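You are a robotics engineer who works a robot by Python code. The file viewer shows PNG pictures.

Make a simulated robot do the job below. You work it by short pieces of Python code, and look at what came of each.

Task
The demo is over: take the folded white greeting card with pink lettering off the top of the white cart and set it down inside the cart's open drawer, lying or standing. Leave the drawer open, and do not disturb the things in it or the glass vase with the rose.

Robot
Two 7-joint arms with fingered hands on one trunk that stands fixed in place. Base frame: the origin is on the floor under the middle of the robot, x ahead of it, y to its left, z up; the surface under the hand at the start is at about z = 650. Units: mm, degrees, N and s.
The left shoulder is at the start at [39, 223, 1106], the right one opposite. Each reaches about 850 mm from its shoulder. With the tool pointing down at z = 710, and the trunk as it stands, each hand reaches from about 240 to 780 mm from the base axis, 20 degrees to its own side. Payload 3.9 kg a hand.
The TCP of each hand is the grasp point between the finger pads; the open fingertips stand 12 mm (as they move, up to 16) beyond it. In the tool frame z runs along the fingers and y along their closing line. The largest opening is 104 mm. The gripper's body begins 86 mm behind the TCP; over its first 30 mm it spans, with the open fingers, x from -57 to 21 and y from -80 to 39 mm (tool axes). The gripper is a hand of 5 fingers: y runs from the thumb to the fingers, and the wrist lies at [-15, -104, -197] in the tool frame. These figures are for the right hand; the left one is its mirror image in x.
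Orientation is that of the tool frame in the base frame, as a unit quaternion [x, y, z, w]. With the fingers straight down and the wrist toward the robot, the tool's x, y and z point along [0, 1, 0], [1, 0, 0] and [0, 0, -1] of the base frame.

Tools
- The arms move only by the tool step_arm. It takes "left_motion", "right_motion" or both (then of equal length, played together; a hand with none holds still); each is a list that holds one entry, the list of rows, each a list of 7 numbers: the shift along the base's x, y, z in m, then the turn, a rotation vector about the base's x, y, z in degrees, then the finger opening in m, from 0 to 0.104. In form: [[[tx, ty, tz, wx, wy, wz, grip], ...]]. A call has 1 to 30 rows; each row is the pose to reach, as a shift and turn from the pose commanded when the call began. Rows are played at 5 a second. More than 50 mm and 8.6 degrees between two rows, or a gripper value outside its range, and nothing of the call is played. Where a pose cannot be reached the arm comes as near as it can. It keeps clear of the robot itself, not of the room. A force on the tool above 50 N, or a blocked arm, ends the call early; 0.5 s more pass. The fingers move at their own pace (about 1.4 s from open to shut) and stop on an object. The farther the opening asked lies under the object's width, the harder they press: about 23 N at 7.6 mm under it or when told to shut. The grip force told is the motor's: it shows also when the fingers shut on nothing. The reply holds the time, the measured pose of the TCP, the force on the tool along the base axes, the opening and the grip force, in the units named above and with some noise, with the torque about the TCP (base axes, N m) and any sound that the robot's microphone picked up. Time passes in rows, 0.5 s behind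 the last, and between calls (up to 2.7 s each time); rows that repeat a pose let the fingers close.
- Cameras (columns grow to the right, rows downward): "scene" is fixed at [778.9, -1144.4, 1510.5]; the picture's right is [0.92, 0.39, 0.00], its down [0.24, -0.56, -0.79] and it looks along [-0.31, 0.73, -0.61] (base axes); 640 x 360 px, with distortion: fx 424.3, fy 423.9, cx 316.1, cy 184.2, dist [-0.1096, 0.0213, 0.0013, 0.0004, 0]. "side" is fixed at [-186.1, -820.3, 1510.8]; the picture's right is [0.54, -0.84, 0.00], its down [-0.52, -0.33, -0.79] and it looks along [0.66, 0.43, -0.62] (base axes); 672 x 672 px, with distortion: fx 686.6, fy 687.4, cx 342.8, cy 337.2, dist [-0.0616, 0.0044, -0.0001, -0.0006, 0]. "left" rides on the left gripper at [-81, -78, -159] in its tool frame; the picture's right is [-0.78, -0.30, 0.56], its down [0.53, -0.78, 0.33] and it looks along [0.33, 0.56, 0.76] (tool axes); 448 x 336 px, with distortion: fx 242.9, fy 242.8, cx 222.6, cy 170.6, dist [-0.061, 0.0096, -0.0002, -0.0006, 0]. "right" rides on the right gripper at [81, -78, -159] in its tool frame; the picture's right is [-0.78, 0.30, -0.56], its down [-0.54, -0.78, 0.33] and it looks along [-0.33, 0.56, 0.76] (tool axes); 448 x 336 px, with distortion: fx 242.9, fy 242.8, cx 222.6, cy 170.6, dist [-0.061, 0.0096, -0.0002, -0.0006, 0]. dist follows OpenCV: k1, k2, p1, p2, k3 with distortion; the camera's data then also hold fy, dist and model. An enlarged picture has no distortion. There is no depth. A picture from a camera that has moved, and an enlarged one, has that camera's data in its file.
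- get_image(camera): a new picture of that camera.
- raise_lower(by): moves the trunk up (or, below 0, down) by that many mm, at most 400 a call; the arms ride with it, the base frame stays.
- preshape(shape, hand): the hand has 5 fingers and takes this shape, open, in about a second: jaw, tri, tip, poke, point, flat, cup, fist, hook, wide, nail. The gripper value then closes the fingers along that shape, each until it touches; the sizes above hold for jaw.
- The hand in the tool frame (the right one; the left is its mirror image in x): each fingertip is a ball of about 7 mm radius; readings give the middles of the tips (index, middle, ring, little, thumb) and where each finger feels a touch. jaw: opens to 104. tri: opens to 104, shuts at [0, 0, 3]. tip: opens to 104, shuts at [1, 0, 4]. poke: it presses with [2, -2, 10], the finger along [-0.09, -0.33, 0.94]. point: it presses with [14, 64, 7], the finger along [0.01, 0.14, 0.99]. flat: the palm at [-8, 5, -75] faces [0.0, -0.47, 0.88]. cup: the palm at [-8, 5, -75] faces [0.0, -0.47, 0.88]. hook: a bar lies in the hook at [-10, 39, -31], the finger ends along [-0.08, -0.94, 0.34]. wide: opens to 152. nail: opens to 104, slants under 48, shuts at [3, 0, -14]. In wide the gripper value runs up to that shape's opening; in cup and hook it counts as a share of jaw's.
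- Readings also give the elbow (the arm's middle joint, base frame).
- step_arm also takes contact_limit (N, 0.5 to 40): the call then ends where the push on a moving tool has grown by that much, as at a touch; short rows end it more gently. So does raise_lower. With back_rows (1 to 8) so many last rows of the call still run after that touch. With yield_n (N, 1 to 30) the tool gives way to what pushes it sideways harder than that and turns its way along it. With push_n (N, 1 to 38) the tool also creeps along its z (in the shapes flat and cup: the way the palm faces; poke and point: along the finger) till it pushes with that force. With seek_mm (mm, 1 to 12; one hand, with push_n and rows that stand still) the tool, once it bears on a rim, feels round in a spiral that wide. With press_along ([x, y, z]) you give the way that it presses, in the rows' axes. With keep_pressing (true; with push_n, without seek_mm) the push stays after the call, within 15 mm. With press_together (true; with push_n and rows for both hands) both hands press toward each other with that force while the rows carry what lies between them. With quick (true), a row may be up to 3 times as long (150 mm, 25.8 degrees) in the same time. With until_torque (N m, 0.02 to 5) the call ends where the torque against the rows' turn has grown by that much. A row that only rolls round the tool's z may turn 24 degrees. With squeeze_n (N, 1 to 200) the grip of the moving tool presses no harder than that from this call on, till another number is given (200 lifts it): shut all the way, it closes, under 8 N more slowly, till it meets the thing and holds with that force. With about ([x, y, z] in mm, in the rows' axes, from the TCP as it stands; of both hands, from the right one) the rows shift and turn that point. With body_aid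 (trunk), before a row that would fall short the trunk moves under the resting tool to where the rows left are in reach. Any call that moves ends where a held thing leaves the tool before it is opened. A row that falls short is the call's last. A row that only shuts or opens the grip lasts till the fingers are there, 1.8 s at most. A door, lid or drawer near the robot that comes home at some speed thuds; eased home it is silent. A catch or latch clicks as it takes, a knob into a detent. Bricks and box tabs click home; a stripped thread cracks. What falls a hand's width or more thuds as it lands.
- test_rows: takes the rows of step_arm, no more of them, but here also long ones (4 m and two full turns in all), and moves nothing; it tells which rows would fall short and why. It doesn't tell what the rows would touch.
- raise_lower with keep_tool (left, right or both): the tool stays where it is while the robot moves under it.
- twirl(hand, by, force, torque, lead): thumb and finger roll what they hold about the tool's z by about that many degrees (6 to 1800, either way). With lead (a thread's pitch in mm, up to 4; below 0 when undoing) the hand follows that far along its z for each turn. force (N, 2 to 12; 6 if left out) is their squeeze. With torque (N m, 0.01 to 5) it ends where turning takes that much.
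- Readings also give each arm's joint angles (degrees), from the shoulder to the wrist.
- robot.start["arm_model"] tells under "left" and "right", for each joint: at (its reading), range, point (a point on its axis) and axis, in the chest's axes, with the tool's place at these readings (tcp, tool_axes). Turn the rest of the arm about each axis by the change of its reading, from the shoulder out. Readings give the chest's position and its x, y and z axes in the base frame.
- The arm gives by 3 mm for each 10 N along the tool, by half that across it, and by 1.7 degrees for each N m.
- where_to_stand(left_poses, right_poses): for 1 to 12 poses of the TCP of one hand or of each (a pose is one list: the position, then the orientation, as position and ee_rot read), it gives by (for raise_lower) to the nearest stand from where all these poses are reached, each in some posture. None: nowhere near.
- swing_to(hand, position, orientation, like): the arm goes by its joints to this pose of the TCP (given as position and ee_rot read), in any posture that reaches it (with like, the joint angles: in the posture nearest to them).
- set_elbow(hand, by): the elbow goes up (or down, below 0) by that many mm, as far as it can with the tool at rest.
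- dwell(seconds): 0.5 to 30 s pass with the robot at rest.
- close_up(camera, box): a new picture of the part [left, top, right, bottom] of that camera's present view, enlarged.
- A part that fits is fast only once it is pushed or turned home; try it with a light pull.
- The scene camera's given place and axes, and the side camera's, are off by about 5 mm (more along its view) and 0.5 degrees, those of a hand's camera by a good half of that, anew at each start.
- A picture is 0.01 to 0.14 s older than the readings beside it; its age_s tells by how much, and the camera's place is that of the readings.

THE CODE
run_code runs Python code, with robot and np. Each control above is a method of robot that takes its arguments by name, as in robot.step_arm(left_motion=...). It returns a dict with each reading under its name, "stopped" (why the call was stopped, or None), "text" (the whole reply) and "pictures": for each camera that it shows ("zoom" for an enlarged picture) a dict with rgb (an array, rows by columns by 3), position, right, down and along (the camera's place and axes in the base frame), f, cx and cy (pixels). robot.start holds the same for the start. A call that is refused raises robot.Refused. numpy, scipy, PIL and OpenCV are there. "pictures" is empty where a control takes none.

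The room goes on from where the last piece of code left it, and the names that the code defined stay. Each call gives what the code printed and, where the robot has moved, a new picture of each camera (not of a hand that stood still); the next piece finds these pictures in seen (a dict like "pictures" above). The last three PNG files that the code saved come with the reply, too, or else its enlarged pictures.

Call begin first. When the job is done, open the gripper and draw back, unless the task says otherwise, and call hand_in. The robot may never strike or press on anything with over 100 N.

Request:
begin()

```text
The code runs in /workdir/runs/start0.
time: 0.0
left_position: [364.4, -53.7, 1064.7]
left_ee_rot: [0.707, 0.708, 0.001, 0.0]
left_ft_force: [0.5, 0.2, 0.1]
left_moment: [-0.03, 0.01, 0.0]
left_opening: 103.4
left_grasp_force: 0.0
left_shape: jaw
left_fingertips: [[-6.1, 58.4, 3.0], [11.3, 59.5, 3.8], [27.7, 60.0, 0.2], [42.9, 56.7, -19.3], [0.3, -59.4, 1.8]]
left_joint angles: [127.4, 10.1, -86.8, 114.4, -93.9, 94.2, -75.9]
left_elbow: [313.0, 260.4, 1274.4]
right_position: [270.3, -422.4, 1151.3]
right_ee_rot: [0.708, 0.707, 0.0, -0.001]
right_ft_force: [-0.2, -0.8, -0.2]
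right_moment: [-0.02, 0.0, 0.02]
right_opening: 103.5
right_grasp_force: 0.1
right_shape: jaw
right_fingertips: [[7.0, 58.8, 3.1], [-10.7, 58.8, 3.6], [-27.9, 59.2, 0.0], [-43.0, 57.1, -19.0], [0.3, -58.2, 1.6]]
right_joint angles: [79.3, 105.0, -21.3, 120.8, 108.7, -97.4, 24.6]
right_elbow: [-31.7, -543.1, 1144.9]
trunk travel left (down, up): [-225.0, 166.0]
chest position: [-0.6, -1.9, 1109.3]
chest axes: [[0.995, 0.0006, -0.1], [-0.0004, 1.0, 0.0022], [0.1, -0.0021, 0.995]]
at 0 s; pictures: scene, right, left, side
```

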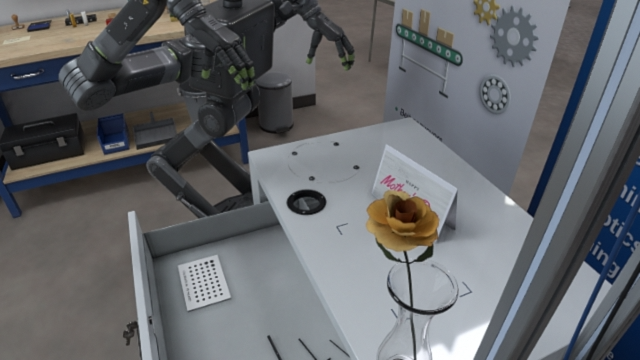

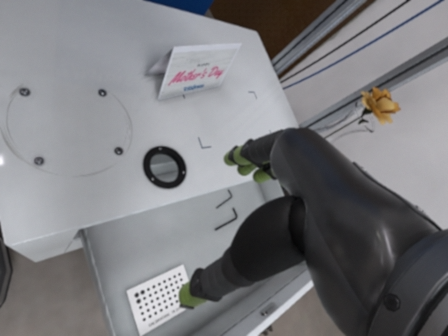

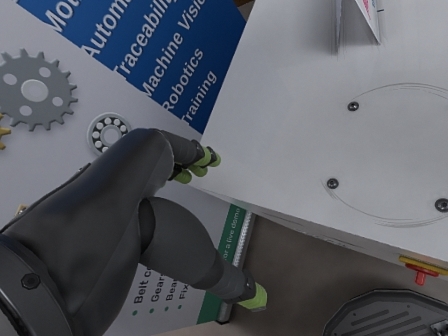

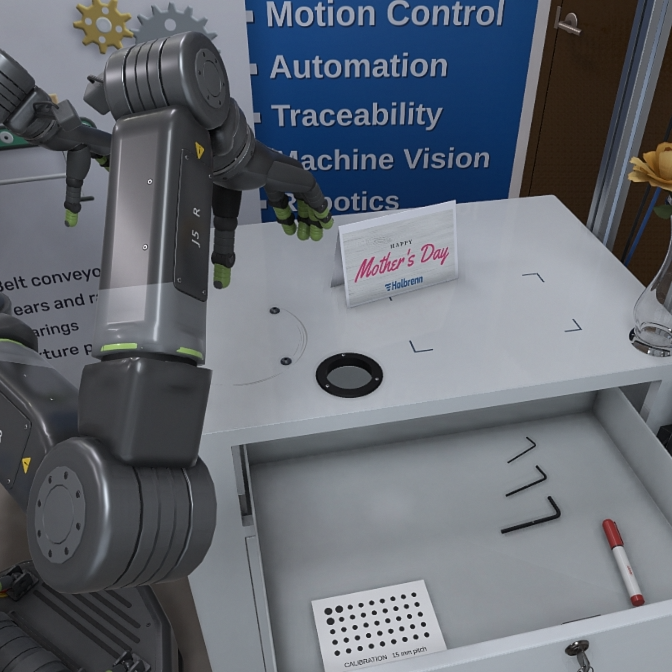

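```python
import numpy as np, cv2
from PIL import Image
print(robot.start.keys())
P0=robot.start['pictures']
for k,p in P0.items():
    print(k,{a:(b if a!='rgb' else b.shape) for a,b in p.items()})
    Image.fromarray(p['rgb']).save(f'start_{k}.png')
print(robot.start['arm_model'])
z1=robot.close_up(camera='side',box=[310,180,480,330])
z2=robot.close_up(camera='scene',box=[350,130,490,260])
z3=robot.close_up(camera='right',box=[135,25,255,115])
for n,z in zip('abc',(z1,z2,z3)):
    p=z['pictures']['zoom']
    print({a:(b if a!='rgb' else b.shape) for a,b in p.items()})
    Image.fromarray(p['rgb']).save(f'z{n}.png')
```

```text
dict_keys(['stopped', 'text', 'time', 'left_position', 'left_ee_rot', 'left_ft_force', 'left_moment', 'left_opening', 'left_grasp_force', 'left_shape', 'left_fingertips', 'left_joint angles', 'left_elbow', 'right_position', 'right_ee_rot', 'right_ft_force', 'right_moment', 'right_opening', 'right_grasp_force', 'right_shape', 'right_fingertips', 'right_joint angles', 'right_elbow', 'trunk travel left (down, up)', 'chest position', 'chest axes', 'pictures', 'arm_model'])
scene {'position': array([  778.9, -1144.4,  1510.5]), 'right': array([0.9225, 0.3859, 0.    ]), 'down': array([ 0.2351, -0.5619, -0.7931]), 'along': array([-0.3061,  0.7317, -0.6091]), 'f': 424.3, 'cx': 316.1, 'cy': 184.2, 'fy': 423.9, 'dist': array([-0.1096,  0.0213,  0.0013,  0.0004,  0.    ]), 'model': 'radial', 'age_s': 0.043, 'rgb': (360, 640, 3)}
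right {'position': array([ 191.4, -340.9, 1310.1]), 'right': array([ 0.2968, -0.7763,  0.5561]), 'down': array([-0.7759, -0.5355, -0.3334]), 'along': array([ 0.5566, -0.3325, -0.7613]), 'f': 242.9, 'cx': 222.6, 'cy': 170.6, 'fy': 242.8, 'dist': array([-0.061 ,  0.0096, -0.0002, -0.0006,  0.    ]), 'model': 'radial', 'age_s': 0.021, 'rgb': (336, 448, 3)}
left {'position': array([ 287. , -134.2, 1224.2]), 'right': array([-0.2951, -0.7761, -0.5573]), 'down': array([-0.7769,  0.5345, -0.3328]), 'along': array([ 0.5561,  0.3347, -0.7607]), 'f': 242.9, 'cx': 222.6, 'cy': 170.6, 'fy': 242.8, 'dist': array([-0.061 ,  0.0096, -0.0002, -0.0006,  0.    ]), 'model': 'radial', 'age_s': 0.015, 'rgb': (336, 448, 3)}
side {'position': array([-186.1, -820.3, 1510.8]), 'right': array([ 0.5437, -0.8393,  0.    ]), 'down': array([-0.5164, -0.3345, -0.7883]), 'along': array([ 0.6617,  0.4286, -0.6152]), 'f': 686.6, 'cx': 342.8, 'cy': 337.2, 'fy': 687.4, 'dist': array([-0.0616,  0.0044, -0.0001, -0.0006,  0.    ]), 'model': 'radial', 'age_s': 0.032, 'rgb': (672, 672, 3)}
{'left': {'at': [127.4, 10.13, -86.81, 114.42, -93.89, 94.18, -75.94], 'range': [[-66.0, 170.0], [-23.0, 147.0], [-147.0, 147.0], [2.0, 144.0], [-164.0, 164.0], [-115.0, 115.0], [-172.0, 172.0]], 'point': [[40.1, 155.9, 0.3], [40.1, 225.4, 0.1], [117.0, 242.8, 58.8], [298.5, 263.7, 198.9], [291.6, 165.2, 200.6], [244.8, -33.8, 178.5], [282.2, -34.0, 138.1]], 'axis': [[-0.0002, -1.0, 0.0021], [-0.6072, 0.0018, 0.7945], [-0.7822, -0.1769, -0.5974], [0.6141, -0.0566, -0.7872], [0.2274, 0.9678, 0.1078], [0.7124, -0.2408, 0.6592], [-0.6788, 0.0023, 0.7344]], 'slides': [False, False, False, False, False, False, False], 'tcp': [368.5, -49.4, -7.3], 'tool_axes': [[0.0, 1.0, -0.0032], [0.995, 0.0003, 0.1001], [0.1001, -0.0032, -0.995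]]}, 'right': {'at': [79.32, 105.0, -21.33, 120.77, 108.67, -97.38, 24.56], 'range': [[-66.0, 170.0], [-23.0, 147.0], [-147.0, 147.0], [2.0, 144.0], [-164.0, 164.0], [-115.0, 115.0], [-172.0, 172.0]], 'point': [[40.0, -151.1, 0.9], [40.0, -220.7, 1.1], [15.0, -315.6, 6.0], [-33.0, -538.9, 34.5], [23.6, -516.3, 112.3], [141.9, -431.0, 257.3], [179.2, -431.2, 216.9]], 'axis': [[-0.0002, -1.0, 0.0021], [-0.1854, -0.0021, -0.9827], [-0.2545, -0.9658, 0.0501], [-0.8167, 0.2423, 0.5237], [0.5752, 0.4148, 0.7051], [0.3054, -0.9085, 0.2853], [0.6787, -0.0025, -0.7344]], 'slides': [False, False, False, False, False, False, False], 'tcp': [265.5, -416.7, 71.4], 'tool_axes': [[-0.0001, 1.0, -0.0035], [0.995, 0.0004, 0.1], [0.1, -0.0035, -0.995]]}}
{'position': array([-186.1, -820.3, 1510.8]), 'right': array([ 0.5437, -0.8393,  0.    ]), 'down': array([-0.5164, -0.3345, -0.7883]), 'along': array([ 0.6617,  0.4286, -0.6152]), 'f': 2700.2, 'cx': 129.1, 'cy': 660.5, 'age_s': 0.032, 'rgb': (672, 672, 3)}
{'position': array([  778.9, -1144.4,  1510.5]), 'right': array([0.9225, 0.3859, 0.    ]), 'down': array([ 0.2351, -0.5619, -0.7931]), 'along': array([-0.3061,  0.7317, -0.6091]), 'f': 1144.5, 'cx': 34.7, 'cy': 149.7, 'age_s': 0.043, 'rgb': (358, 640, 3)}
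{'position': array([ 191.4, -340.9, 1310.1]), 'right': array([ 0.2968, -0.7763,  0.5561]), 'down': array([-0.7759, -0.5355, -0.3334]), 'along': array([ 0.5566, -0.3325, -0.7613]), 'f': 859.4, 'cx': 324.5, 'cy': 530.2, 'age_s': 0.021, 'rgb': (333, 448, 3)}
at 0 s; pictures: za.png, zb.png, zc.png
```

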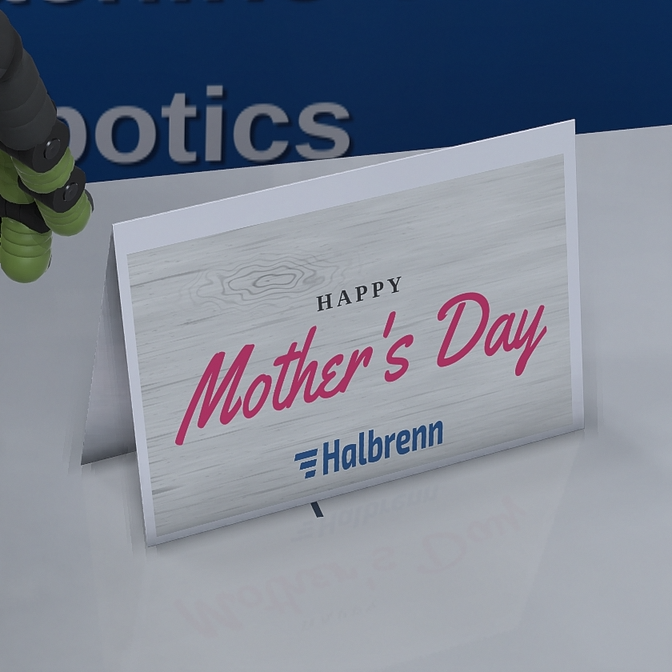

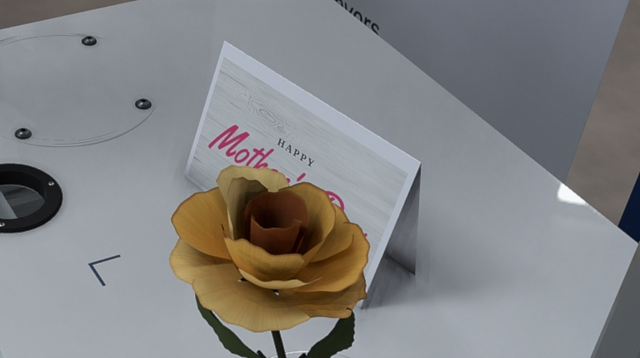

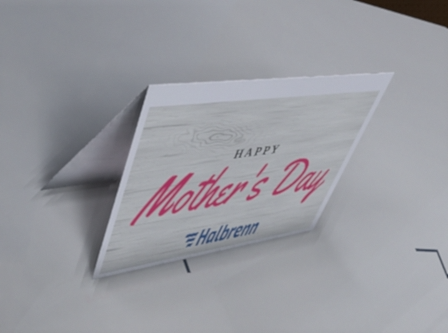

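```python
def ray(p,u,v):
    K=np.array([[p['f'],0,p['cx']],[0,p.get('fy',p['f']),p['cy']],[0,0,1.]])
    if 'dist' in p:
        x,y=cv2.undistortPoints(np.array([[[u,v]]],float),K,np.array(p['dist'],float))[0,0]
    else:
        x,y=(u-K[0,2])/K[0,0],(v-K[1,2])/K[1,1]
    d=x*np.array(p['right'])+y*np.array(p['down'])+np.array(p['along'])
    return np.array(p['position'],float),d/np.linalg.norm(d)
def tri(*obs):
    A=np.zeros((3,3));b=np.zeros(3);rs=[ray(*o) for o in obs]
    for o,d in rs:
        M=np.eye(3)-np.outer(d,d);A+=M;b+=M@o
    X=np.linalg.solve(A,b)
    return X.round(1),[round(float(np.linalg.norm(np.cross(X-o,d))),1) for o,d in rs]
def onz(p,u,v,z):
    o,d=ray(p,u,v);return (o+d*(z-o[2])/d[2]).round(1)
def proj(p,X):
    X=np.atleast_2d(np.array(X,float))-p['position']
    c=np.c_[X@p['right'],X@p['down'],X@p['along']]
    K=np.array([[p['f'],0,p['cx']],[0,p.get('fy',p['f']),p['cy']],[0,0,1.]])
    return cv2.projectPoints(c,np.zeros(3),np.zeros(3),K,np.array(p.get('dist',np.zeros(5)),float))[0][:,0]
a,b,c=[z['pictures']['zoom'] for z in (z1,z2,z3)]
print('topL',tri((a,113,224),(b,224,41),(c,148,85)))
print('topR',tri((a,575,119),(b,421,162),(c,393,72)))
print('frontL',tri((a,147,545),(b,185,178),(c,94,277)))
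print('frontR',tri((a,584,428),(b,362,305),(c,314,230)))
print('backL',tri((a,80,464),(c,44,188)))
print('mark',tri((a,320,516),(c,189,272)))
S,D,R,L=P0['scene'],P0['side'],P0['right'],P0['left']
print('ring',tri((S,306,201),(D,349,374),(R,164,167)))
print('screw',tri((S,312,178),(D,286,361),(R,119,151)))
print('screw2',tri((S,356,167),(D,275,311),(R,102,93),(L,353,106)))
print('calib corner',tri((S,217,255),(D,424,580),(R,183,264)))
print('calib corner',tri((S,178,265),(D,312,601),(R,127,291)))
for n,(cam,box) in enumerate([('side',[200,360,672,672]),('scene',[100,170,420,360]),('right',[60,160,330,336])]):
    z=robot.close_up(camera=cam,box=box)['pictures']['zoom']
    globals()['d%d'%n]=z
    Image.fromarray(z['rgb']).save(f'd{n}.png')
```

```text
topL (array([ 606.9, -296.6,  983.9]), [4.7, 6.3, 4.1])
topR (array([ 788.5, -410.5,  985.6]), [4.2, 4.8, 4.1])
frontL (array([ 591.8, -325. ,  847.6]), [4.1, 6.5, 3.3])
frontR (array([ 771., -439.,  852.]), [2.5, 2.0, 2.5])
backL (array([ 630.7, -264.7,  848.6]), [1.1, 1.1])
mark (array([ 654.1, -372. ,  846.6]), [2.1, 2.1])
ring (array([ 450.8, -415.5,  848.3]), [4.2, 5.1, 4.0])
screw (array([ 426.1, -321.5,  847.8]), [4.5, 4.3, 2.5])
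screw2 (array([ 518.8, -227.4,  847.6]), [6.4, 4.7, 3.1, 2.4])
calib corner (array([ 296. , -603. ,  737.8]), [24.2, 36.7, 26.0])
calib corner (array([ 190.8, -539.1,  671.2]), [68.5, 29.4, 43.3])
at 0 s; pictures: d0.png, d1.png, d2.png
```

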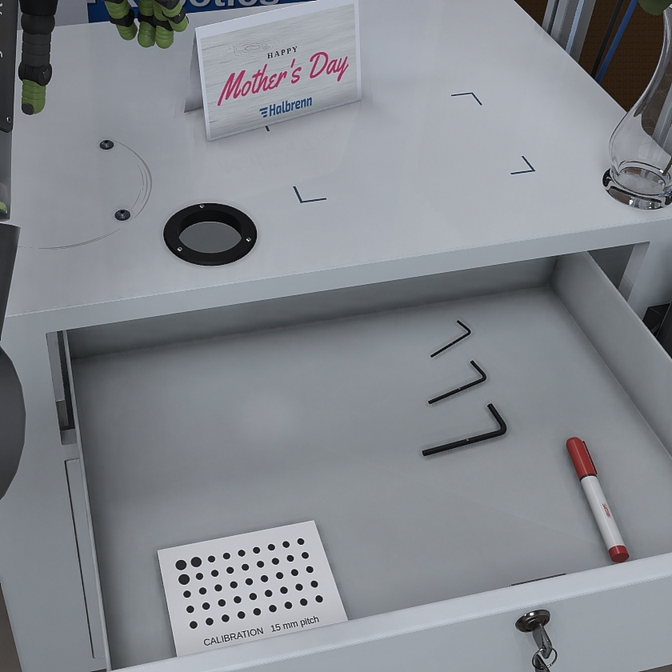

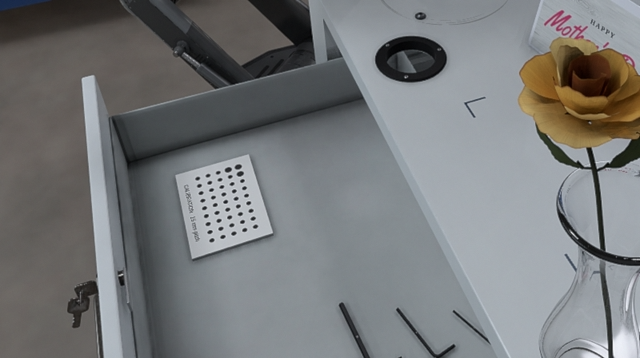

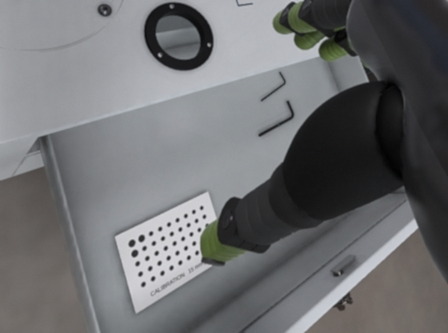

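```python
print('cal backL',tri((d0,158,549),(d1,249,154),(d2,115,236)))
print('cal backR',tri((d0,315,520),(d1,273,233),(d2,208,191)))
print('cal frontL',tri((d1,176,174),(d2,136,313)))
print('hex big end',tri((d0,424,453),(d1,341,304),(d2,260,135)))
print('hex mid end',tri((d0,429,402),(d1,397,309),(d2,262,100)))
print('hex small end',tri((d0,431,356),(d1,453,311)))
zf=722
for n,(p,u,v) in dict(calFR=(d1,192,260),marker1=(d0,573,440),marker2=(d0,620,558),floorBL=(d0,76,359),floorBR=(d0,552,287),floorFL=(d1,128,162),floorL2=(d1,360,98),hexbend=(d0,504,430)).items(): print(n,onz(p,u,v,zf))
for n,(p,u,v) in dict(e1=(d0,20,316),e2=(d0,660,222),e3=(S,249,151),e4=(S,412,118),e5=(S,350,352),e6=(D,553,195),vase=(d0,640,190),e7=(d2,40,136),e8=(d2,320,57)).items(): print(n,onz(p,u,v,848))
print('front top L corner',onz(d1,82,77,820),onz(d1,94,75,820),onz(d1,120,350,820),onz(d0,120,670,820),onz(d0,660,560,820))
print('lock',tri((d0,531,619),(d1,92,287)))
print('rose',tri((S,402,210),(D,662,160),(R,380,103)))
```

```text
cal backL (array([ 218.9, -506.8,  651.8]), [3.8, 2.9, 3.0])
cal backR (array([ 331.4, -620. ,  652.3]), [2.8, 1.7, 2.4])
cal frontL (array([ 139. , -583.8,  648.4]), [0.8, 0.8])
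hex big end (array([ 467.9, -680.6,  652.1]), [1.7, 1.3, 1.5])
hex mid end (array([ 535.9, -658.9,  651.8]), [1.6, 2.2, 1.6])
hex small end (array([ 600.7, -636.1,  654. ]), [1.5, 1.5])
calFR [ 298.  -736.3  722. ]
marker1 [ 512.2 -810.9  722. ]
marker2 [ 406.9 -882.5  722. ]
floorBL [ 325.3 -327.   722. ]
floorBR [ 717.9 -728.1  722. ]
floorFL [ 119.8 -639.1  722. ]
floorL2 [ 356.2 -400.4  722. ]
hexbend [ 486.6 -749.   722. ]
e1 [ 256.7 -326.6  848. ]
e2 [ 735.7 -810.4  848. ]
e3 [ 208.1 -278.4  848. ]
e4 [597.   98.5 848. ]
e5 [ 681.4 -761.2  848. ]
e6 [1192.5 -468.7  848. ]
vase [ 781.3 -779.2  848. ]
e7 [ 265.  -340.1  848. ]
e8 [ 561.4 -638.8  848. ]
front top L corner [  39.4 -601.9  820. ] [  51.6 -592.3  820. ] [ 356.1 -897.3  820. ] [  51.3 -597.8  820. ] [ 348.5 -901.4  820. ]
lock (array([ 263.1, -836.6,  791.2]), [4.8, 4.8])
rose (array([ 722.8, -719.4, 1153.6]), [2.6, 5.3, 3.1])
at 0 s; pictures: none, as the robot has not moved
```

```python
from scipy.spatial.transform import Rotation as Rot
def uw(X): return np.round([(X[0]-X[1])/2**.5,-(X[0]+X[1])/2**.5,X[2]],1)
def xy(u,w,z): return np.array([(u-w)/2**.5,-(u+w)/2**.5,z])
for n,(p,u,v,z) in dict(marker1=(d0,573,440,658),marker2=(d0,620,558,658),floorBL=(d0,76,359,650),floorBR=(d0,552,287,650),floorFL=(d1,128,162,650),floorL2=(d1,360,98,650),floorF2=(d1,150,350,650),hexbend=(d0,504,430,652),calFR=(d1,192,260,652)).items(): print(n,uw(onz(p,u,v,z)))
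for z in (760,780,800): print(z,uw(onz(d1,111,116,z)),uw(onz(d1,340,57,z)),uw(onz(d0,108,660,z)),uw(onz(d0,68,340,z)),uw(onz(d2,97,330,z)))
def Rtool(yaw,tilt_y=0,tilt_x=0):
    R0=np.array([[0,1,0],[1,0,0],[0,0,-1.]]).T
    return Rot.from_euler('z',yaw,degrees=True)*Rot.from_matrix(R0)*Rot.from_euler('y',tilt_y,degrees=True)*Rot.from_euler('x',tilt_x,degrees=True)
cur=robot.start
def rowto(pos,R,grip,st=None):
    st=st or cur
    dp=(np.array(pos)-np.array(st['right_position']))/1000
    dr=(R*Rot.from_quat(st['right_ee_rot']).inv()).as_rotvec(degrees=True)
    return [*dp,*dr,grip]
G=np.array([697.7,-353.5,962.])
for ty in (0,-15,-30):
    Rg=Rtool(58,ty);Rp=Rtool(45,ty)
    print(ty,Rg.as_matrix()[:,2].round(2))
    poses=[[*(G+[0,0,70]),*Rg.as_quat()],[*G,*Rg.as_quat()],[*xy(610,132,1030),*Rp.as_quat()],[*xy(610,132,765),*Rp.as_quat()]]
    poses=[[float(x) for x in p] for p in poses]
    print(robot.where_to_stand(right_poses=poses)['text'])
    rows=[[float(x) for x in rowto(p[:3],Rot.from_quat(p[3:]),0.06)] for p in poses]
    print(robot.test_rows(right_motion=[rows])['text'])
```

```text
marker1 [975.1 170.7 658. ]
marker2 [949.3 305.8 658. ]
floorBL [462.3 -63.6 650. ]
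floorBR [1074.8  -57.1  650. ]
floorFL [461.5 377.2 650. ]
floorL2 [459.7  10.5 650. ]
floorF2 [783.3 380.2 650. ]
hexbend [911.5 138.9 652. ]
calFR [675.6 314.5 652. ]
760 [477.7 376.2 760. ] [475.6  41.7 760. ] [451.8 348.6 760. ] [455.2   7.3 760. ] [445.2 273.1 760. ]
780 [501.2 373.1 780. ] [499.1  47.4 780. ] [451.7 358.2 780. ] [455.   26.1 780. ] [442.6 267.  780. ]
800 [524.7 369.9 800. ] [522.7  53.3 800. ] [451.6 367.9 800. ] [454.8  44.8 800. ] [440.1 260.9 800. ]
0 [ 0.  0. -1.]
by: None
right hand would fall short: row 1, 2 (row 1: the arm is stretched; short by 37.0 mm and 5.0 degrees; another posture of the arm reaches the last pose; with body_aid the robot looks for a place from which the rows are in reach)
right fingertips at the last pose, as now bent (base frame): [[375.0, -477.0, 763.0], [387.0, -489.0, 762.0], [400.0, -501.0, 766.0], [409.0, -513.0, 785.0], [296.0, -564.0, 764.0]]
-15 [ 0.22 -0.14 -0.97]
by: None
every row is in reach
right fingertips at the last pose, as now bent (base frame): [[375.0, -478.0, 762.0], [388.0, -489.0, 765.0], [399.0, -500.0, 774.0], [404.0, -508.0, 796.0], [297.0, -565.0, 764.0]]
-30 [ 0.42 -0.26 -0.87]
by: -100.0
every row is in reach
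right fingertips at the last pose, as now bent (base frame): [[376.0, -479.0, 761.0], [388.0, -489.0, 768.0], [397.0, -498.0, 780.0], [398.0, -502.0, 804.0], [297.0, -565.0, 764.0]]
at 0 s; pictures: scene, side
```

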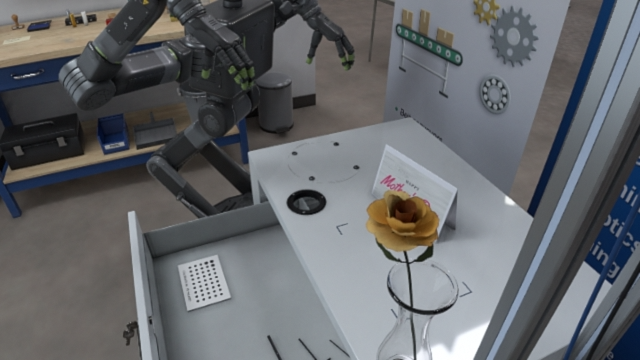

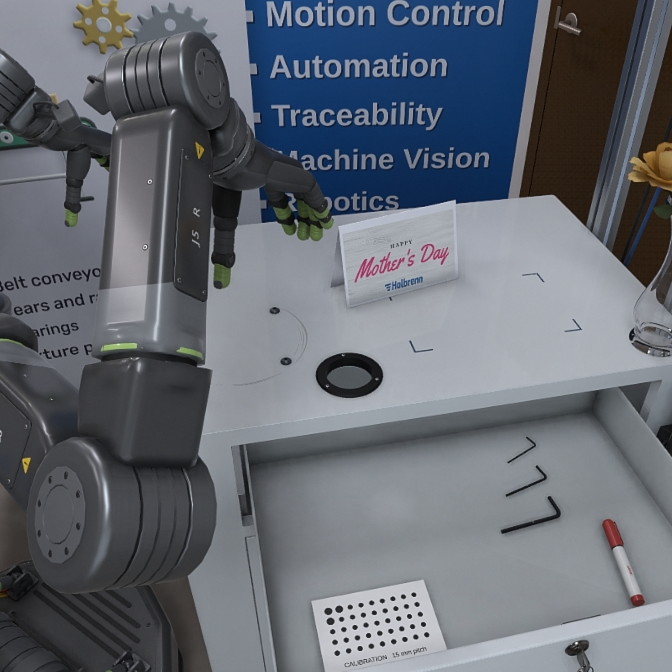

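```python
from scipy.spatial.transform import Slerp
cmd={'p':np.array(cur['right_position'],float),'R':Rot.from_quat(cur['right_ee_rot']),'g':0.104}
def show(r):
    for k in ('stopped','right_position','right_ee_rot','right_ft_force','right_moment','right_opening','right_grasp_force','right_fingertips','right_joint angles','right_elbow','chest position'):
        if k in r: print(k,r[k])
def mkrows(pos,R,grip,step=30,astep=5,hold=0,ease=True):
    dp=np.array(pos,float)-cmd['p']; dr=(R*cmd['R'].inv()).as_rotvec(degrees=True)
    k=1.5 if ease else 1
    n=int(max(1,np.ceil(k*np.linalg.norm(dp)/step),np.ceil(k*np.linalg.norm(dr)/astep)))
    rows=[]
    for i in range(1,n+1):
        t=i/n; s=3*t*t-2*t**3 if ease else t
        rows.append([float(x) for x in (*(dp*s/1000),*(dr*s),grip)])
    return rows+[rows[-1]]*hold
def go(pos,R=None,grip=None,step=30,astep=5,hold=0,ease=True,test=True,verbose=True,**kw):
    global cur
    R=R if R is not None else cmd['R']; grip=cmd['g'] if grip is None else grip
    rows=mkrows(pos,R,grip,step,astep,hold,ease)
    if test:
        t=robot.test_rows(right_motion=[rows])['text']
        if 'every row is in reach' not in t:
            print('NOT MOVED',t); return None
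    r=robot.step_arm(right_motion=[rows],**kw); cur=r
    cmd['g']=grip
    if r['stopped']:
        cmd['p']=np.array(r['right_position'],float);cmd['R']=Rot.from_quat(r['right_ee_rot'])
    else:
        cmd['p']=np.array(pos,float);cmd['R']=R
    if verbose: print(r['text'])
    return r
r=robot.preshape(shape='tri',hand='right');show(r)
Rg=Rtool(58,-15)
go([640,-325,1075],Rg,0.07,step=40,astep=6)
```

```text
stopped None
right_position [270.4, -422.5, 1151.2]
right_ee_rot [0.708, 0.707, 0.001, -0.001]
right_ft_force [0.4, 0.8, -0.3]
right_moment [-0.02, 0.01, 0.04]
right_opening 102.1
right_grasp_force 0.0
right_fingertips [[8.2, 57.8, 2.3], [-8.7, 59.1, 4.2], [-24.3, -8.5, -51.0], [-36.0, -10.7, -54.9], [0.3, -58.2, 1.6]]
right_joint angles [79.3, 105.0, -21.4, 120.8, 108.6, -97.3, 24.6]
right_elbow [-31.7, -543.1, 1144.9]
chest position [-0.7, -1.9, 1109.3]
time: 5.2
left_position: [365.8, -53.3, 1064.3]
left_ee_rot: [0.707, 0.708, 0.001, 0.0]
left_ft_force: [0.4, 0.3, 0.9]
left_moment: [-0.02, 0.0, -0.03]
left_opening: 103.4
left_grasp_force: 0.0
left_shape: jaw
left_fingertips: [[-6.1, 58.4, 3.0], [11.3, 59.5, 3.8], [27.7, 60.0, 0.2], [42.9, 56.7, -19.3], [0.3, -59.4, 1.8]]
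left_joint angles: [127.7, 9.9, -86.5, 114.3, -93.6, 94.5, -75.9]
left_elbow: [315.6, 260.7, 1278.6]
right_position: [639.4, -323.9, 1076.6]
right_ee_rot: [0.272, 0.954, -0.035, 0.124]
right_ft_force: [-0.2, 0.3, 0.1]
right_moment: [-0.03, -0.01, -0.01]
right_opening: 72.1
right_grasp_force: 0.1
right_shape: tri
right_fingertips: [[7.7, 41.7, 4.1], [-8.6, 42.3, 4.0], [-24.8, -7.9, -55.0], [-35.7, -8.5, -61.4], [0.0, -43.6, 3.1]]
right_joint angles: [90.6, 37.4, -38.0, 60.2, 75.3, -92.4, -47.4]
right_elbow: [306.0, -412.2, 1093.9]
right joints allow a turn about the tool's z of: [120.0, -30.0]
trunk travel left (down, up): [-225.0, 166.0]
chest position: [1.8, -1.7, 1108.6]
chest axes: [[0.9946, 0.0002, -0.1038], [0.0, 1.0, 0.0015], [0.1038, -0.0015, 0.9946]]
at 5 s; pictures: scene, right, side
```

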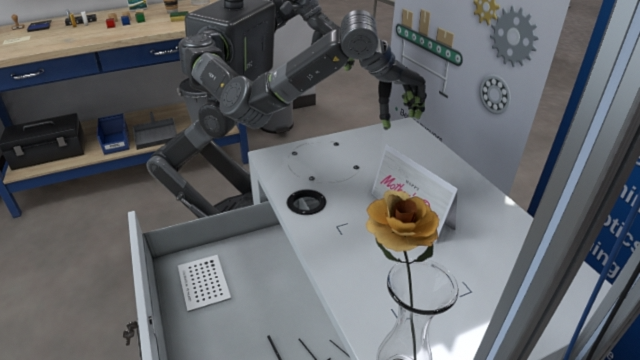

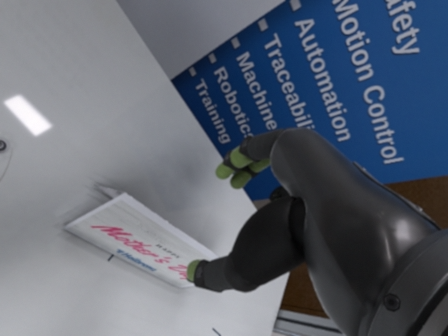

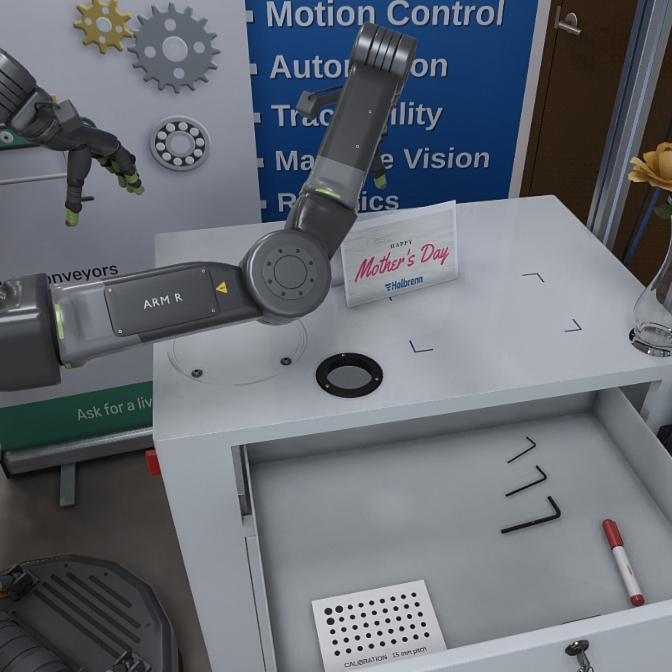

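```python
h1=robot.close_up(camera='right',box=[50,170,250,320])['pictures']['zoom']
Image.fromarray(h1['rgb']).resize((896,672),Image.LANCZOS).save('h1.png')
print(h1['rgb'].shape,h1['position'])
pts=dict(topL=(606.9,-296.6,983.9),topR=(788.5,-410.5,985.6),frontL=(591.8,-325,847.6),frontR=(771,-439,850),backL=(630.7,-264.7,848.6))
for n,X in pts.items(): print(n,(proj(h1,X)[0]+.5)*2-.5)
```

```text
(333, 448, 3) [ 496.1 -327.1 1210.1]
topL [357.58953737 104.90574063]
topR [880.38491107 456.88723652]
frontL [ 91.07915704 253.62113421]
frontR [590.2981639 507.6702381]
backL [236.24350828  61.23061134]
at 5 s; pictures: h1.png
```

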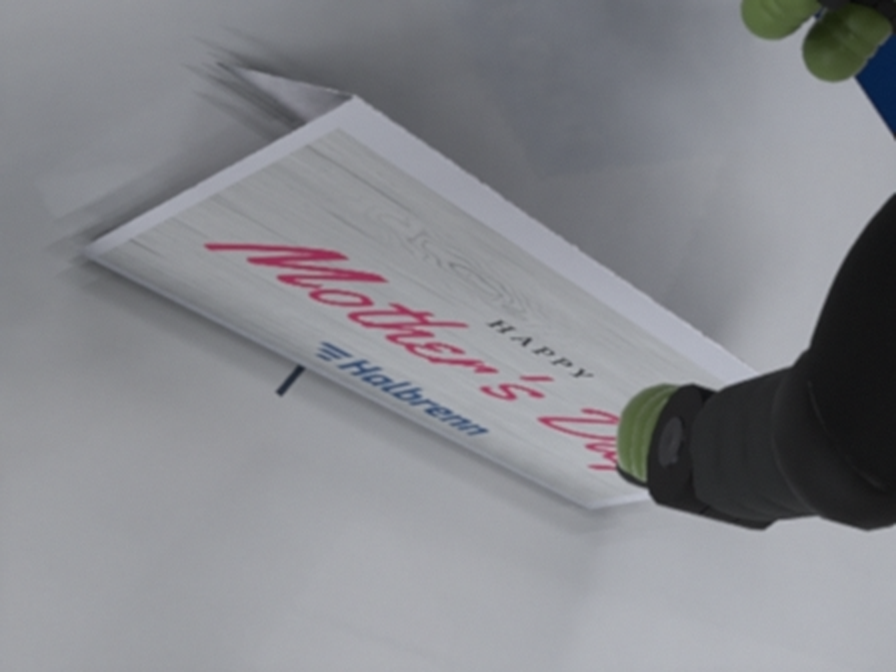

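```python
f=lambda u,v:((u+.5)/2-.5,(v+.5)/2.018-.5)
print('topL',tri((h1,*f(356,95)),(c,148,85)))
print('frontL',tri((h1,*f(84,253)),(c,94,277)))
print('frontR',tri((h1,*f(591,509)),(c,314,230)))
print('backL',tri((h1,*f(222,64)),(c,44,188)))
print(onz(h1,*f(356,95),985),onz(h1,*f(755,371),985),onz(c,148,85,985),onz(c,393,72,985))
go([697,-352,1012],Rg,0.07,step=25)
h2=robot.close_up(camera='right',box=[40,100,320,310])['pictures']['zoom']
Image.fromarray(h2['rgb']).resize((h2['rgb'].shape[1]*2,h2['rgb'].shape[0]*2),Image.LANCZOS).save('h2.png')
s2=robot.close_up(camera='scene',box=[350,90,510,250])['pictures']['zoom']
Image.fromarray(s2['rgb']).save('s2.png')
```

```text
topL (array([ 605.8, -293.5,  985.6]), [0.8, 0.8])
frontL (array([ 588.5, -323.1,  853.1]), [1.0, 1.0])
frontR (array([ 768. , -436.3,  854.3]), [0.3, 0.3])
backL (array([ 624.5, -265.9,  853.6]), [0.6, 0.6])
[ 606.  -294.3  985. ] [ 731.2 -373.1  985. ] [ 606.6 -292.6  985. ] [ 790.7 -406.5  985. ]
time: 6.9
left_position: [365.7, -53.3, 1064.4]
left_ee_rot: [0.707, 0.708, 0.001, 0.0]
left_ft_force: [0.2, 0.4, 0.0]
left_moment: [0.02, 0.03, -0.01]
left_opening: 103.4
left_grasp_force: 0.2
left_shape: jaw
left_fingertips: [[-6.1, 58.4, 3.0], [11.3, 59.5, 3.8], [27.7, 60.0, 0.2], [42.9, 56.7, -19.3], [0.3, -59.4, 1.8]]
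left_joint angles: [127.8, 9.9, -86.5, 114.4, -93.6, 94.5, -75.9]
left_elbow: [315.5, 261.2, 1276.2]
right_position: [697.4, -350.4, 1014.1]
right_ee_rot: [0.271, 0.954, -0.034, 0.123]
right_ft_force: [0.2, 0.5, -0.2]
right_moment: [0.01, -0.04, -0.03]
right_opening: 72.1
right_grasp_force: 0.0
right_shape: tri
right_fingertips: [[7.7, 41.7, 4.1], [-8.6, 42.3, 4.0], [-24.8, -7.9, -55.0], [-35.7, -8.5, -61.4], [0.0, -43.6, 3.1]]
right_joint angles: [92.5, 30.2, -39.3, 35.8, 72.5, -84.0, -64.4]
right_elbow: [327.0, -373.1, 1102.7]
right joints allow a turn about the tool's z of: [160.0, 0.0]
trunk travel left (down, up): [-225.0, 166.0]
chest position: [2.1, -1.6, 1108.6]
chest axes: [[0.9946, 0.0001, -0.1041], [0.0, 1.0, 0.0015], [0.1041, -0.0015, 0.9946]]
at 7 s; pictures: scene, right, side, h2.png, s2.png
```

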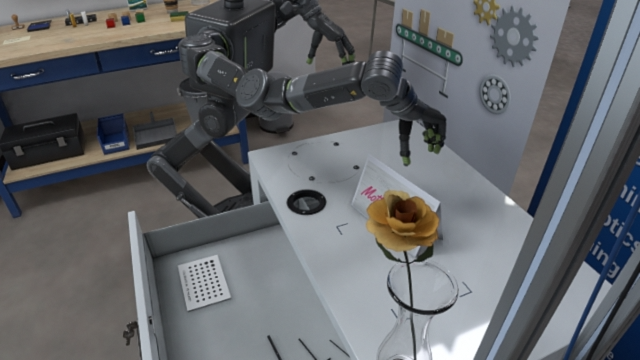

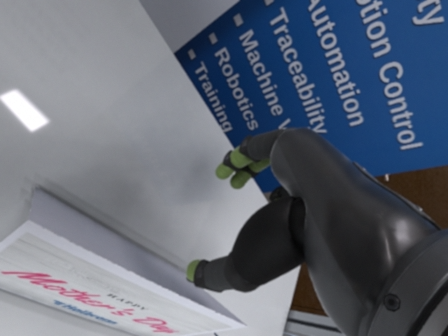

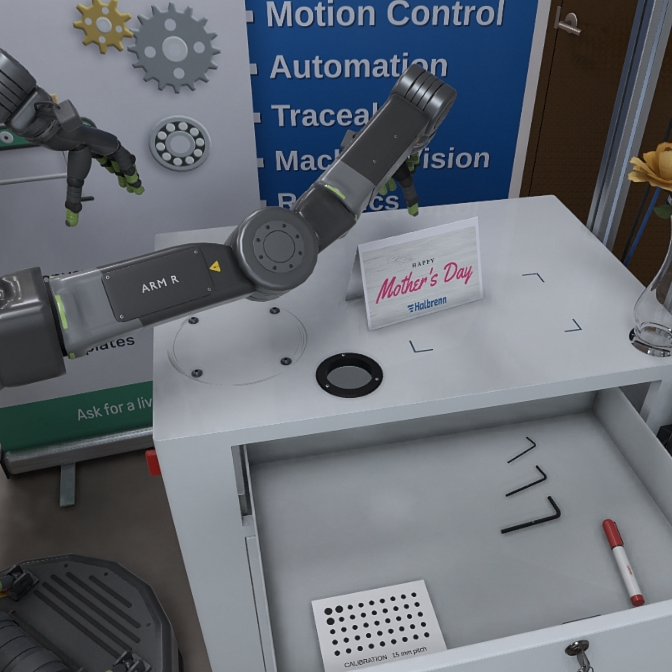

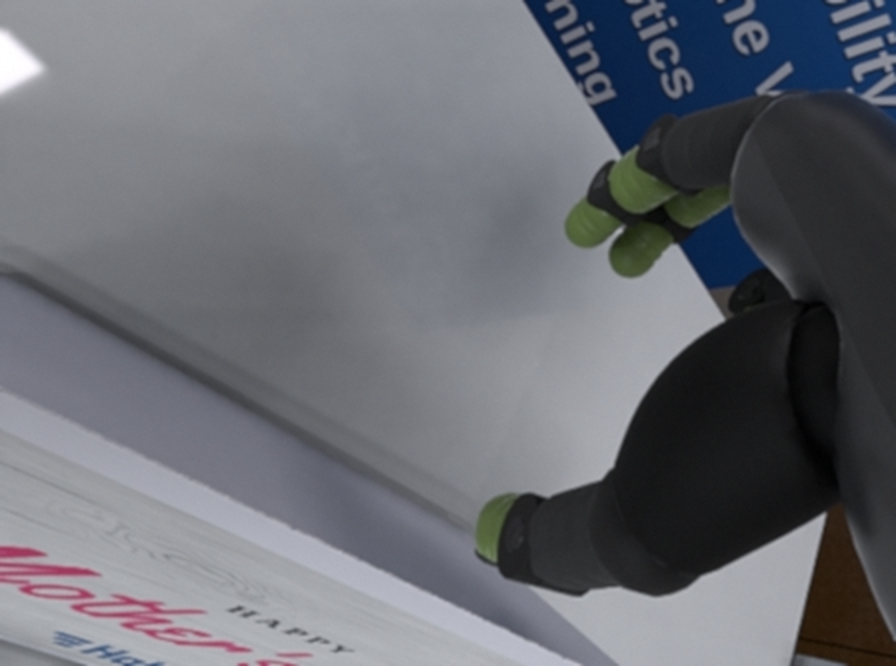

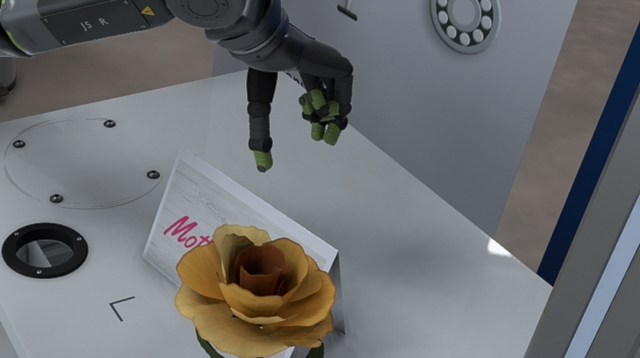

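```python
old={k:v for k,v in seen.items()}
r=robot.dwell(seconds=2)
a2=robot.close_up(camera='side',box=[330,190,500,350])['pictures']['zoom']
b2=robot.close_up(camera='scene',box=[335,140,475,270])['pictures']['zoom']
c2=robot.get_image(camera='right')['pictures']['right']
Image.fromarray(a2['rgb']).save('a2.png');Image.fromarray(b2['rgb']).save('b2.png')
Image.fromarray(c2['rgb']).resize((448*2,336*2),Image.LANCZOS).save('c2.png')
print(r['text'])
```

```text
time: 8.9
left_position: [365.8, -53.3, 1064.3]
left_ee_rot: [0.707, 0.708, 0.001, 0.0]
left_ft_force: [0.2, 0.0, 0.5]
left_mean force: [0.04, -0.24, -0.28]
left_moment: [0.02, 0.02, -0.01]
left_opening: 103.4
left_grasp_force: 0.1
left_shape: jaw
left_fingertips: [[-6.1, 58.4, 3.0], [11.3, 59.5, 3.8], [27.7, 60.0, 0.2], [42.9, 56.7, -19.3], [0.3, -59.4, 1.8]]
left_joint angles: [127.8, 9.9, -86.5, 114.3, -93.6, 94.5, -75.9]
left_elbow: [315.5, 261.2, 1276.2]
right_position: [697.3, -350.5, 1014.0]
right_ee_rot: [0.273, 0.954, -0.034, 0.123]
right_ft_force: [-0.8, -0.5, 0.7]
right_mean force: [-0.05, -0.01, 0.07]
right_moment: [0.0, 0.03, -0.03]
right_opening: 72.1
right_grasp_force: 0.0
right_shape: tri
right_fingertips: [[7.7, 41.7, 4.1], [-8.6, 42.3, 4.0], [-24.8, -7.9, -55.0], [-35.7, -8.5, -61.4], [0.0, -43.6, 3.1]]
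right_joint angles: [92.5, 30.3, -39.2, 35.9, 72.5, -84.0, -64.3]
right_elbow: [328.5, -378.2, 1102.7]
trunk travel left (down, up): [-225.0, 166.0]
chest position: [2.0, -1.7, 1108.6]
chest axes: [[0.9946, 0.0002, -0.1041], [0.0, 1.0, 0.0015], [0.1041, -0.0015, 0.9946]]
at 9 s; pictures: scene, side, a2.png, b2.png, c2.png
```

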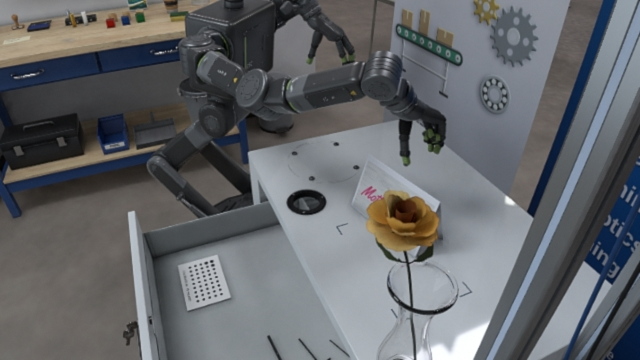

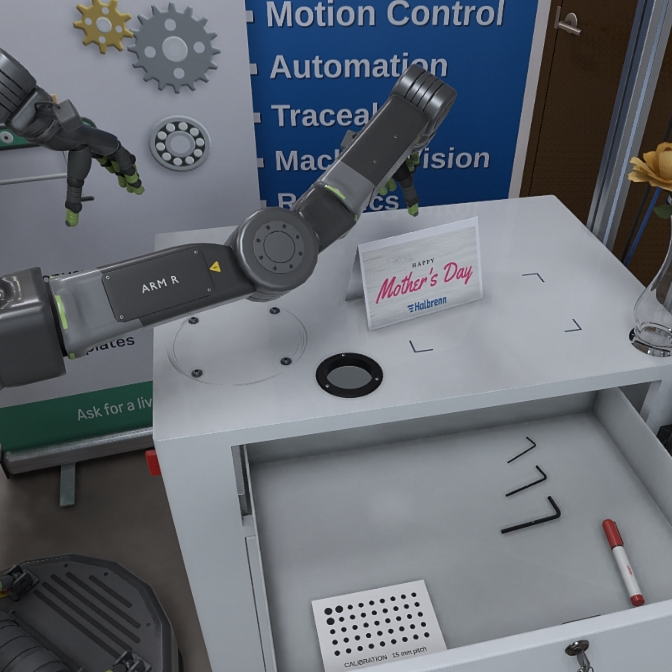

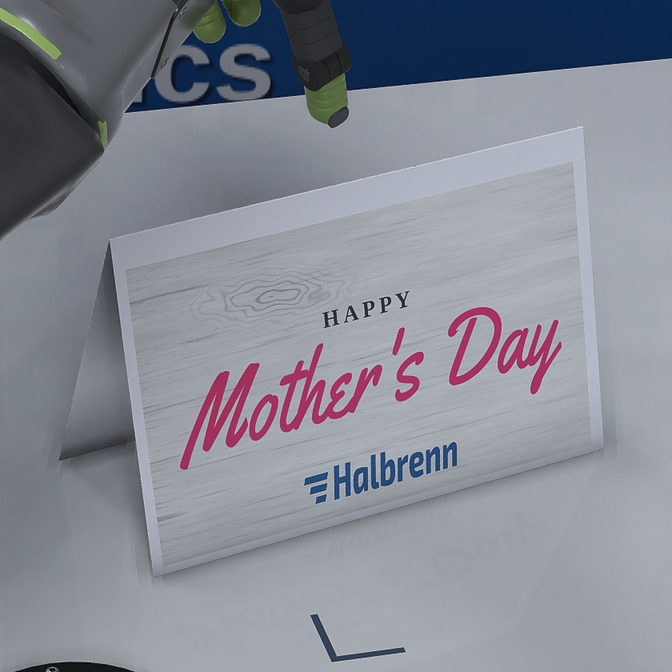

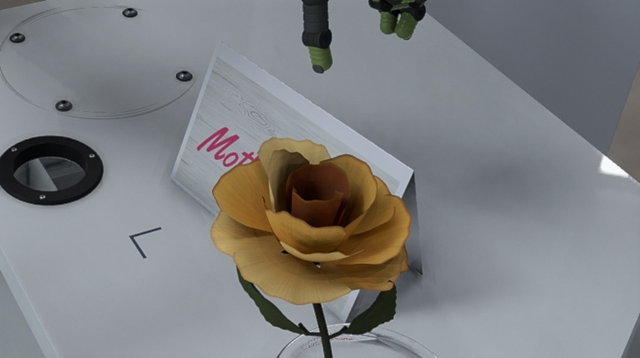

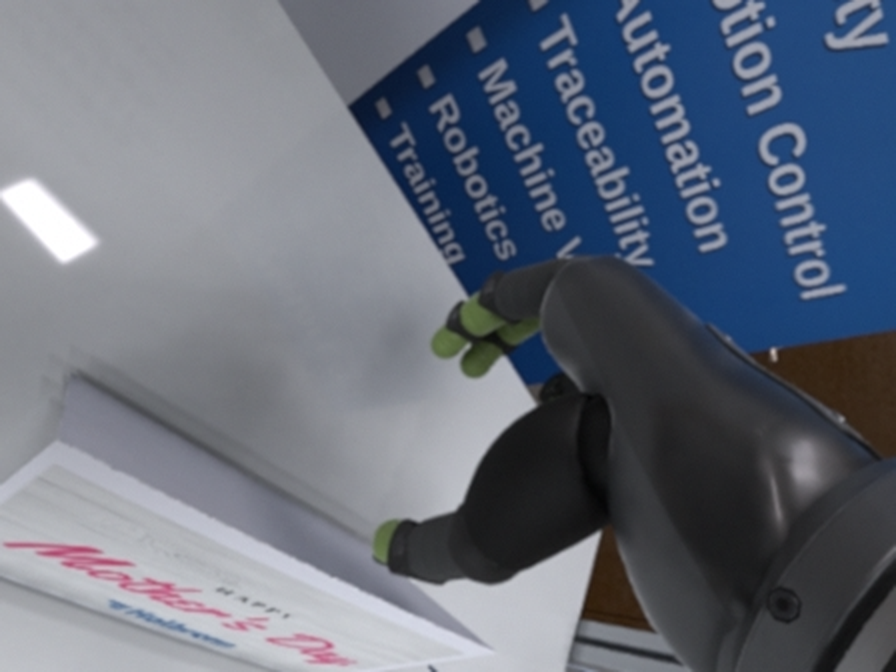

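```python
g=lambda u,v:((u+.5)/2-.5,(v+.5)/2-.5)
print('topL',tri((a2,109,239),(b2,219,42),(c2,*g(56,440))))
print('topR',tri((a2,582,126),(b2,414,171),(c2,*g(494,653))))
print('backL',tri((a2,60,459),(c2,*g(72,376))))
print('frontL',tri((a2,154,576),(b2,171,178)))
print('frontR',tri((a2,603,450),(b2,348,321)))
print('hand cam on z985',onz(c2,*g(56,440),985),onz(c2,*g(494,653),985))
print('side shift',onz(a2,109,239,985)-onz(a,113,224,985),onz(a2,582,126,985)-onz(a,575,119,985))
print('scene shift',onz(b2,219,42,985)-onz(b,224,41,985),onz(b2,414,171,985)-onz(b,421,162,985))
```

```text
topL (array([ 580. , -350. ,  979.5]), [5.1, 5.4, 2.8])
topR (array([ 761.4, -464.2,  981.4]), [4.1, 3.5, 2.5])
backL (array([ 602.2, -312.7,  855.7]), [1.6, 1.6])
frontL (array([ 557.2, -390.2,  850.8]), [3.2, 3.2])
frontR (array([ 738.4, -503.4,  852.1]), [0.8, 0.8])
hand cam on z985 [ 577.8 -347.7  985. ] [ 755.3 -458.8  985. ]
side shift [-32.8 -55.7   0. ] [-34.2 -55.1   0. ]
scene shift [-23.2 -58.8   0. ] [-26.1 -57.1   0. ]
at 9 s; pictures: none, as the robot has not moved
```

```python
def pics(tag,sbox=None,cbox=None,rbox=None):
    out={}
    for cam,box in (('side',sbox),('scene',cbox),('right',rbox)):
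        if box:
            z=robot.close_up(camera=cam,box=box)['pictures']['zoom'];out[cam]=z
            im=Image.fromarray(z['rgb'])
            if cam=='right': im=im.resize((im.width*2,im.height*2),Image.LANCZOS)
            im.save(f'{tag}_{cam}.png')
    return out
r=go([668,-406,1010],Rg,0.07,step=20,verbose=False);show(r)
q=pics('p3',[330,170,510,350],[335,120,475,260],[40,100,320,310])
```

```text
stopped None
right_position [666.4, -404.5, 1012.0]
right_ee_rot [0.273, 0.954, -0.033, 0.123]
right_ft_force [0.6, 0.1, -0.7]
right_moment [0.0, -0.02, 0.01]
right_opening 72.1
right_grasp_force 0.2
right_fingertips [[7.7, 41.7, 4.1], [-8.6, 42.3, 4.0], [-24.8, -7.9, -55.0], [-35.7, -8.5, -61.4], [0.0, -43.6, 3.1]]
right_joint angles [89.4, 37.4, -36.5, 41.2, 74.4, -87.3, -66.5]
right_elbow [305.1, -414.1, 1089.9]
chest position [1.8, -2.1, 1108.6]
at 10 s; pictures: scene, right, side, p3_side.png, p3_scene.png, p3_right.png
```

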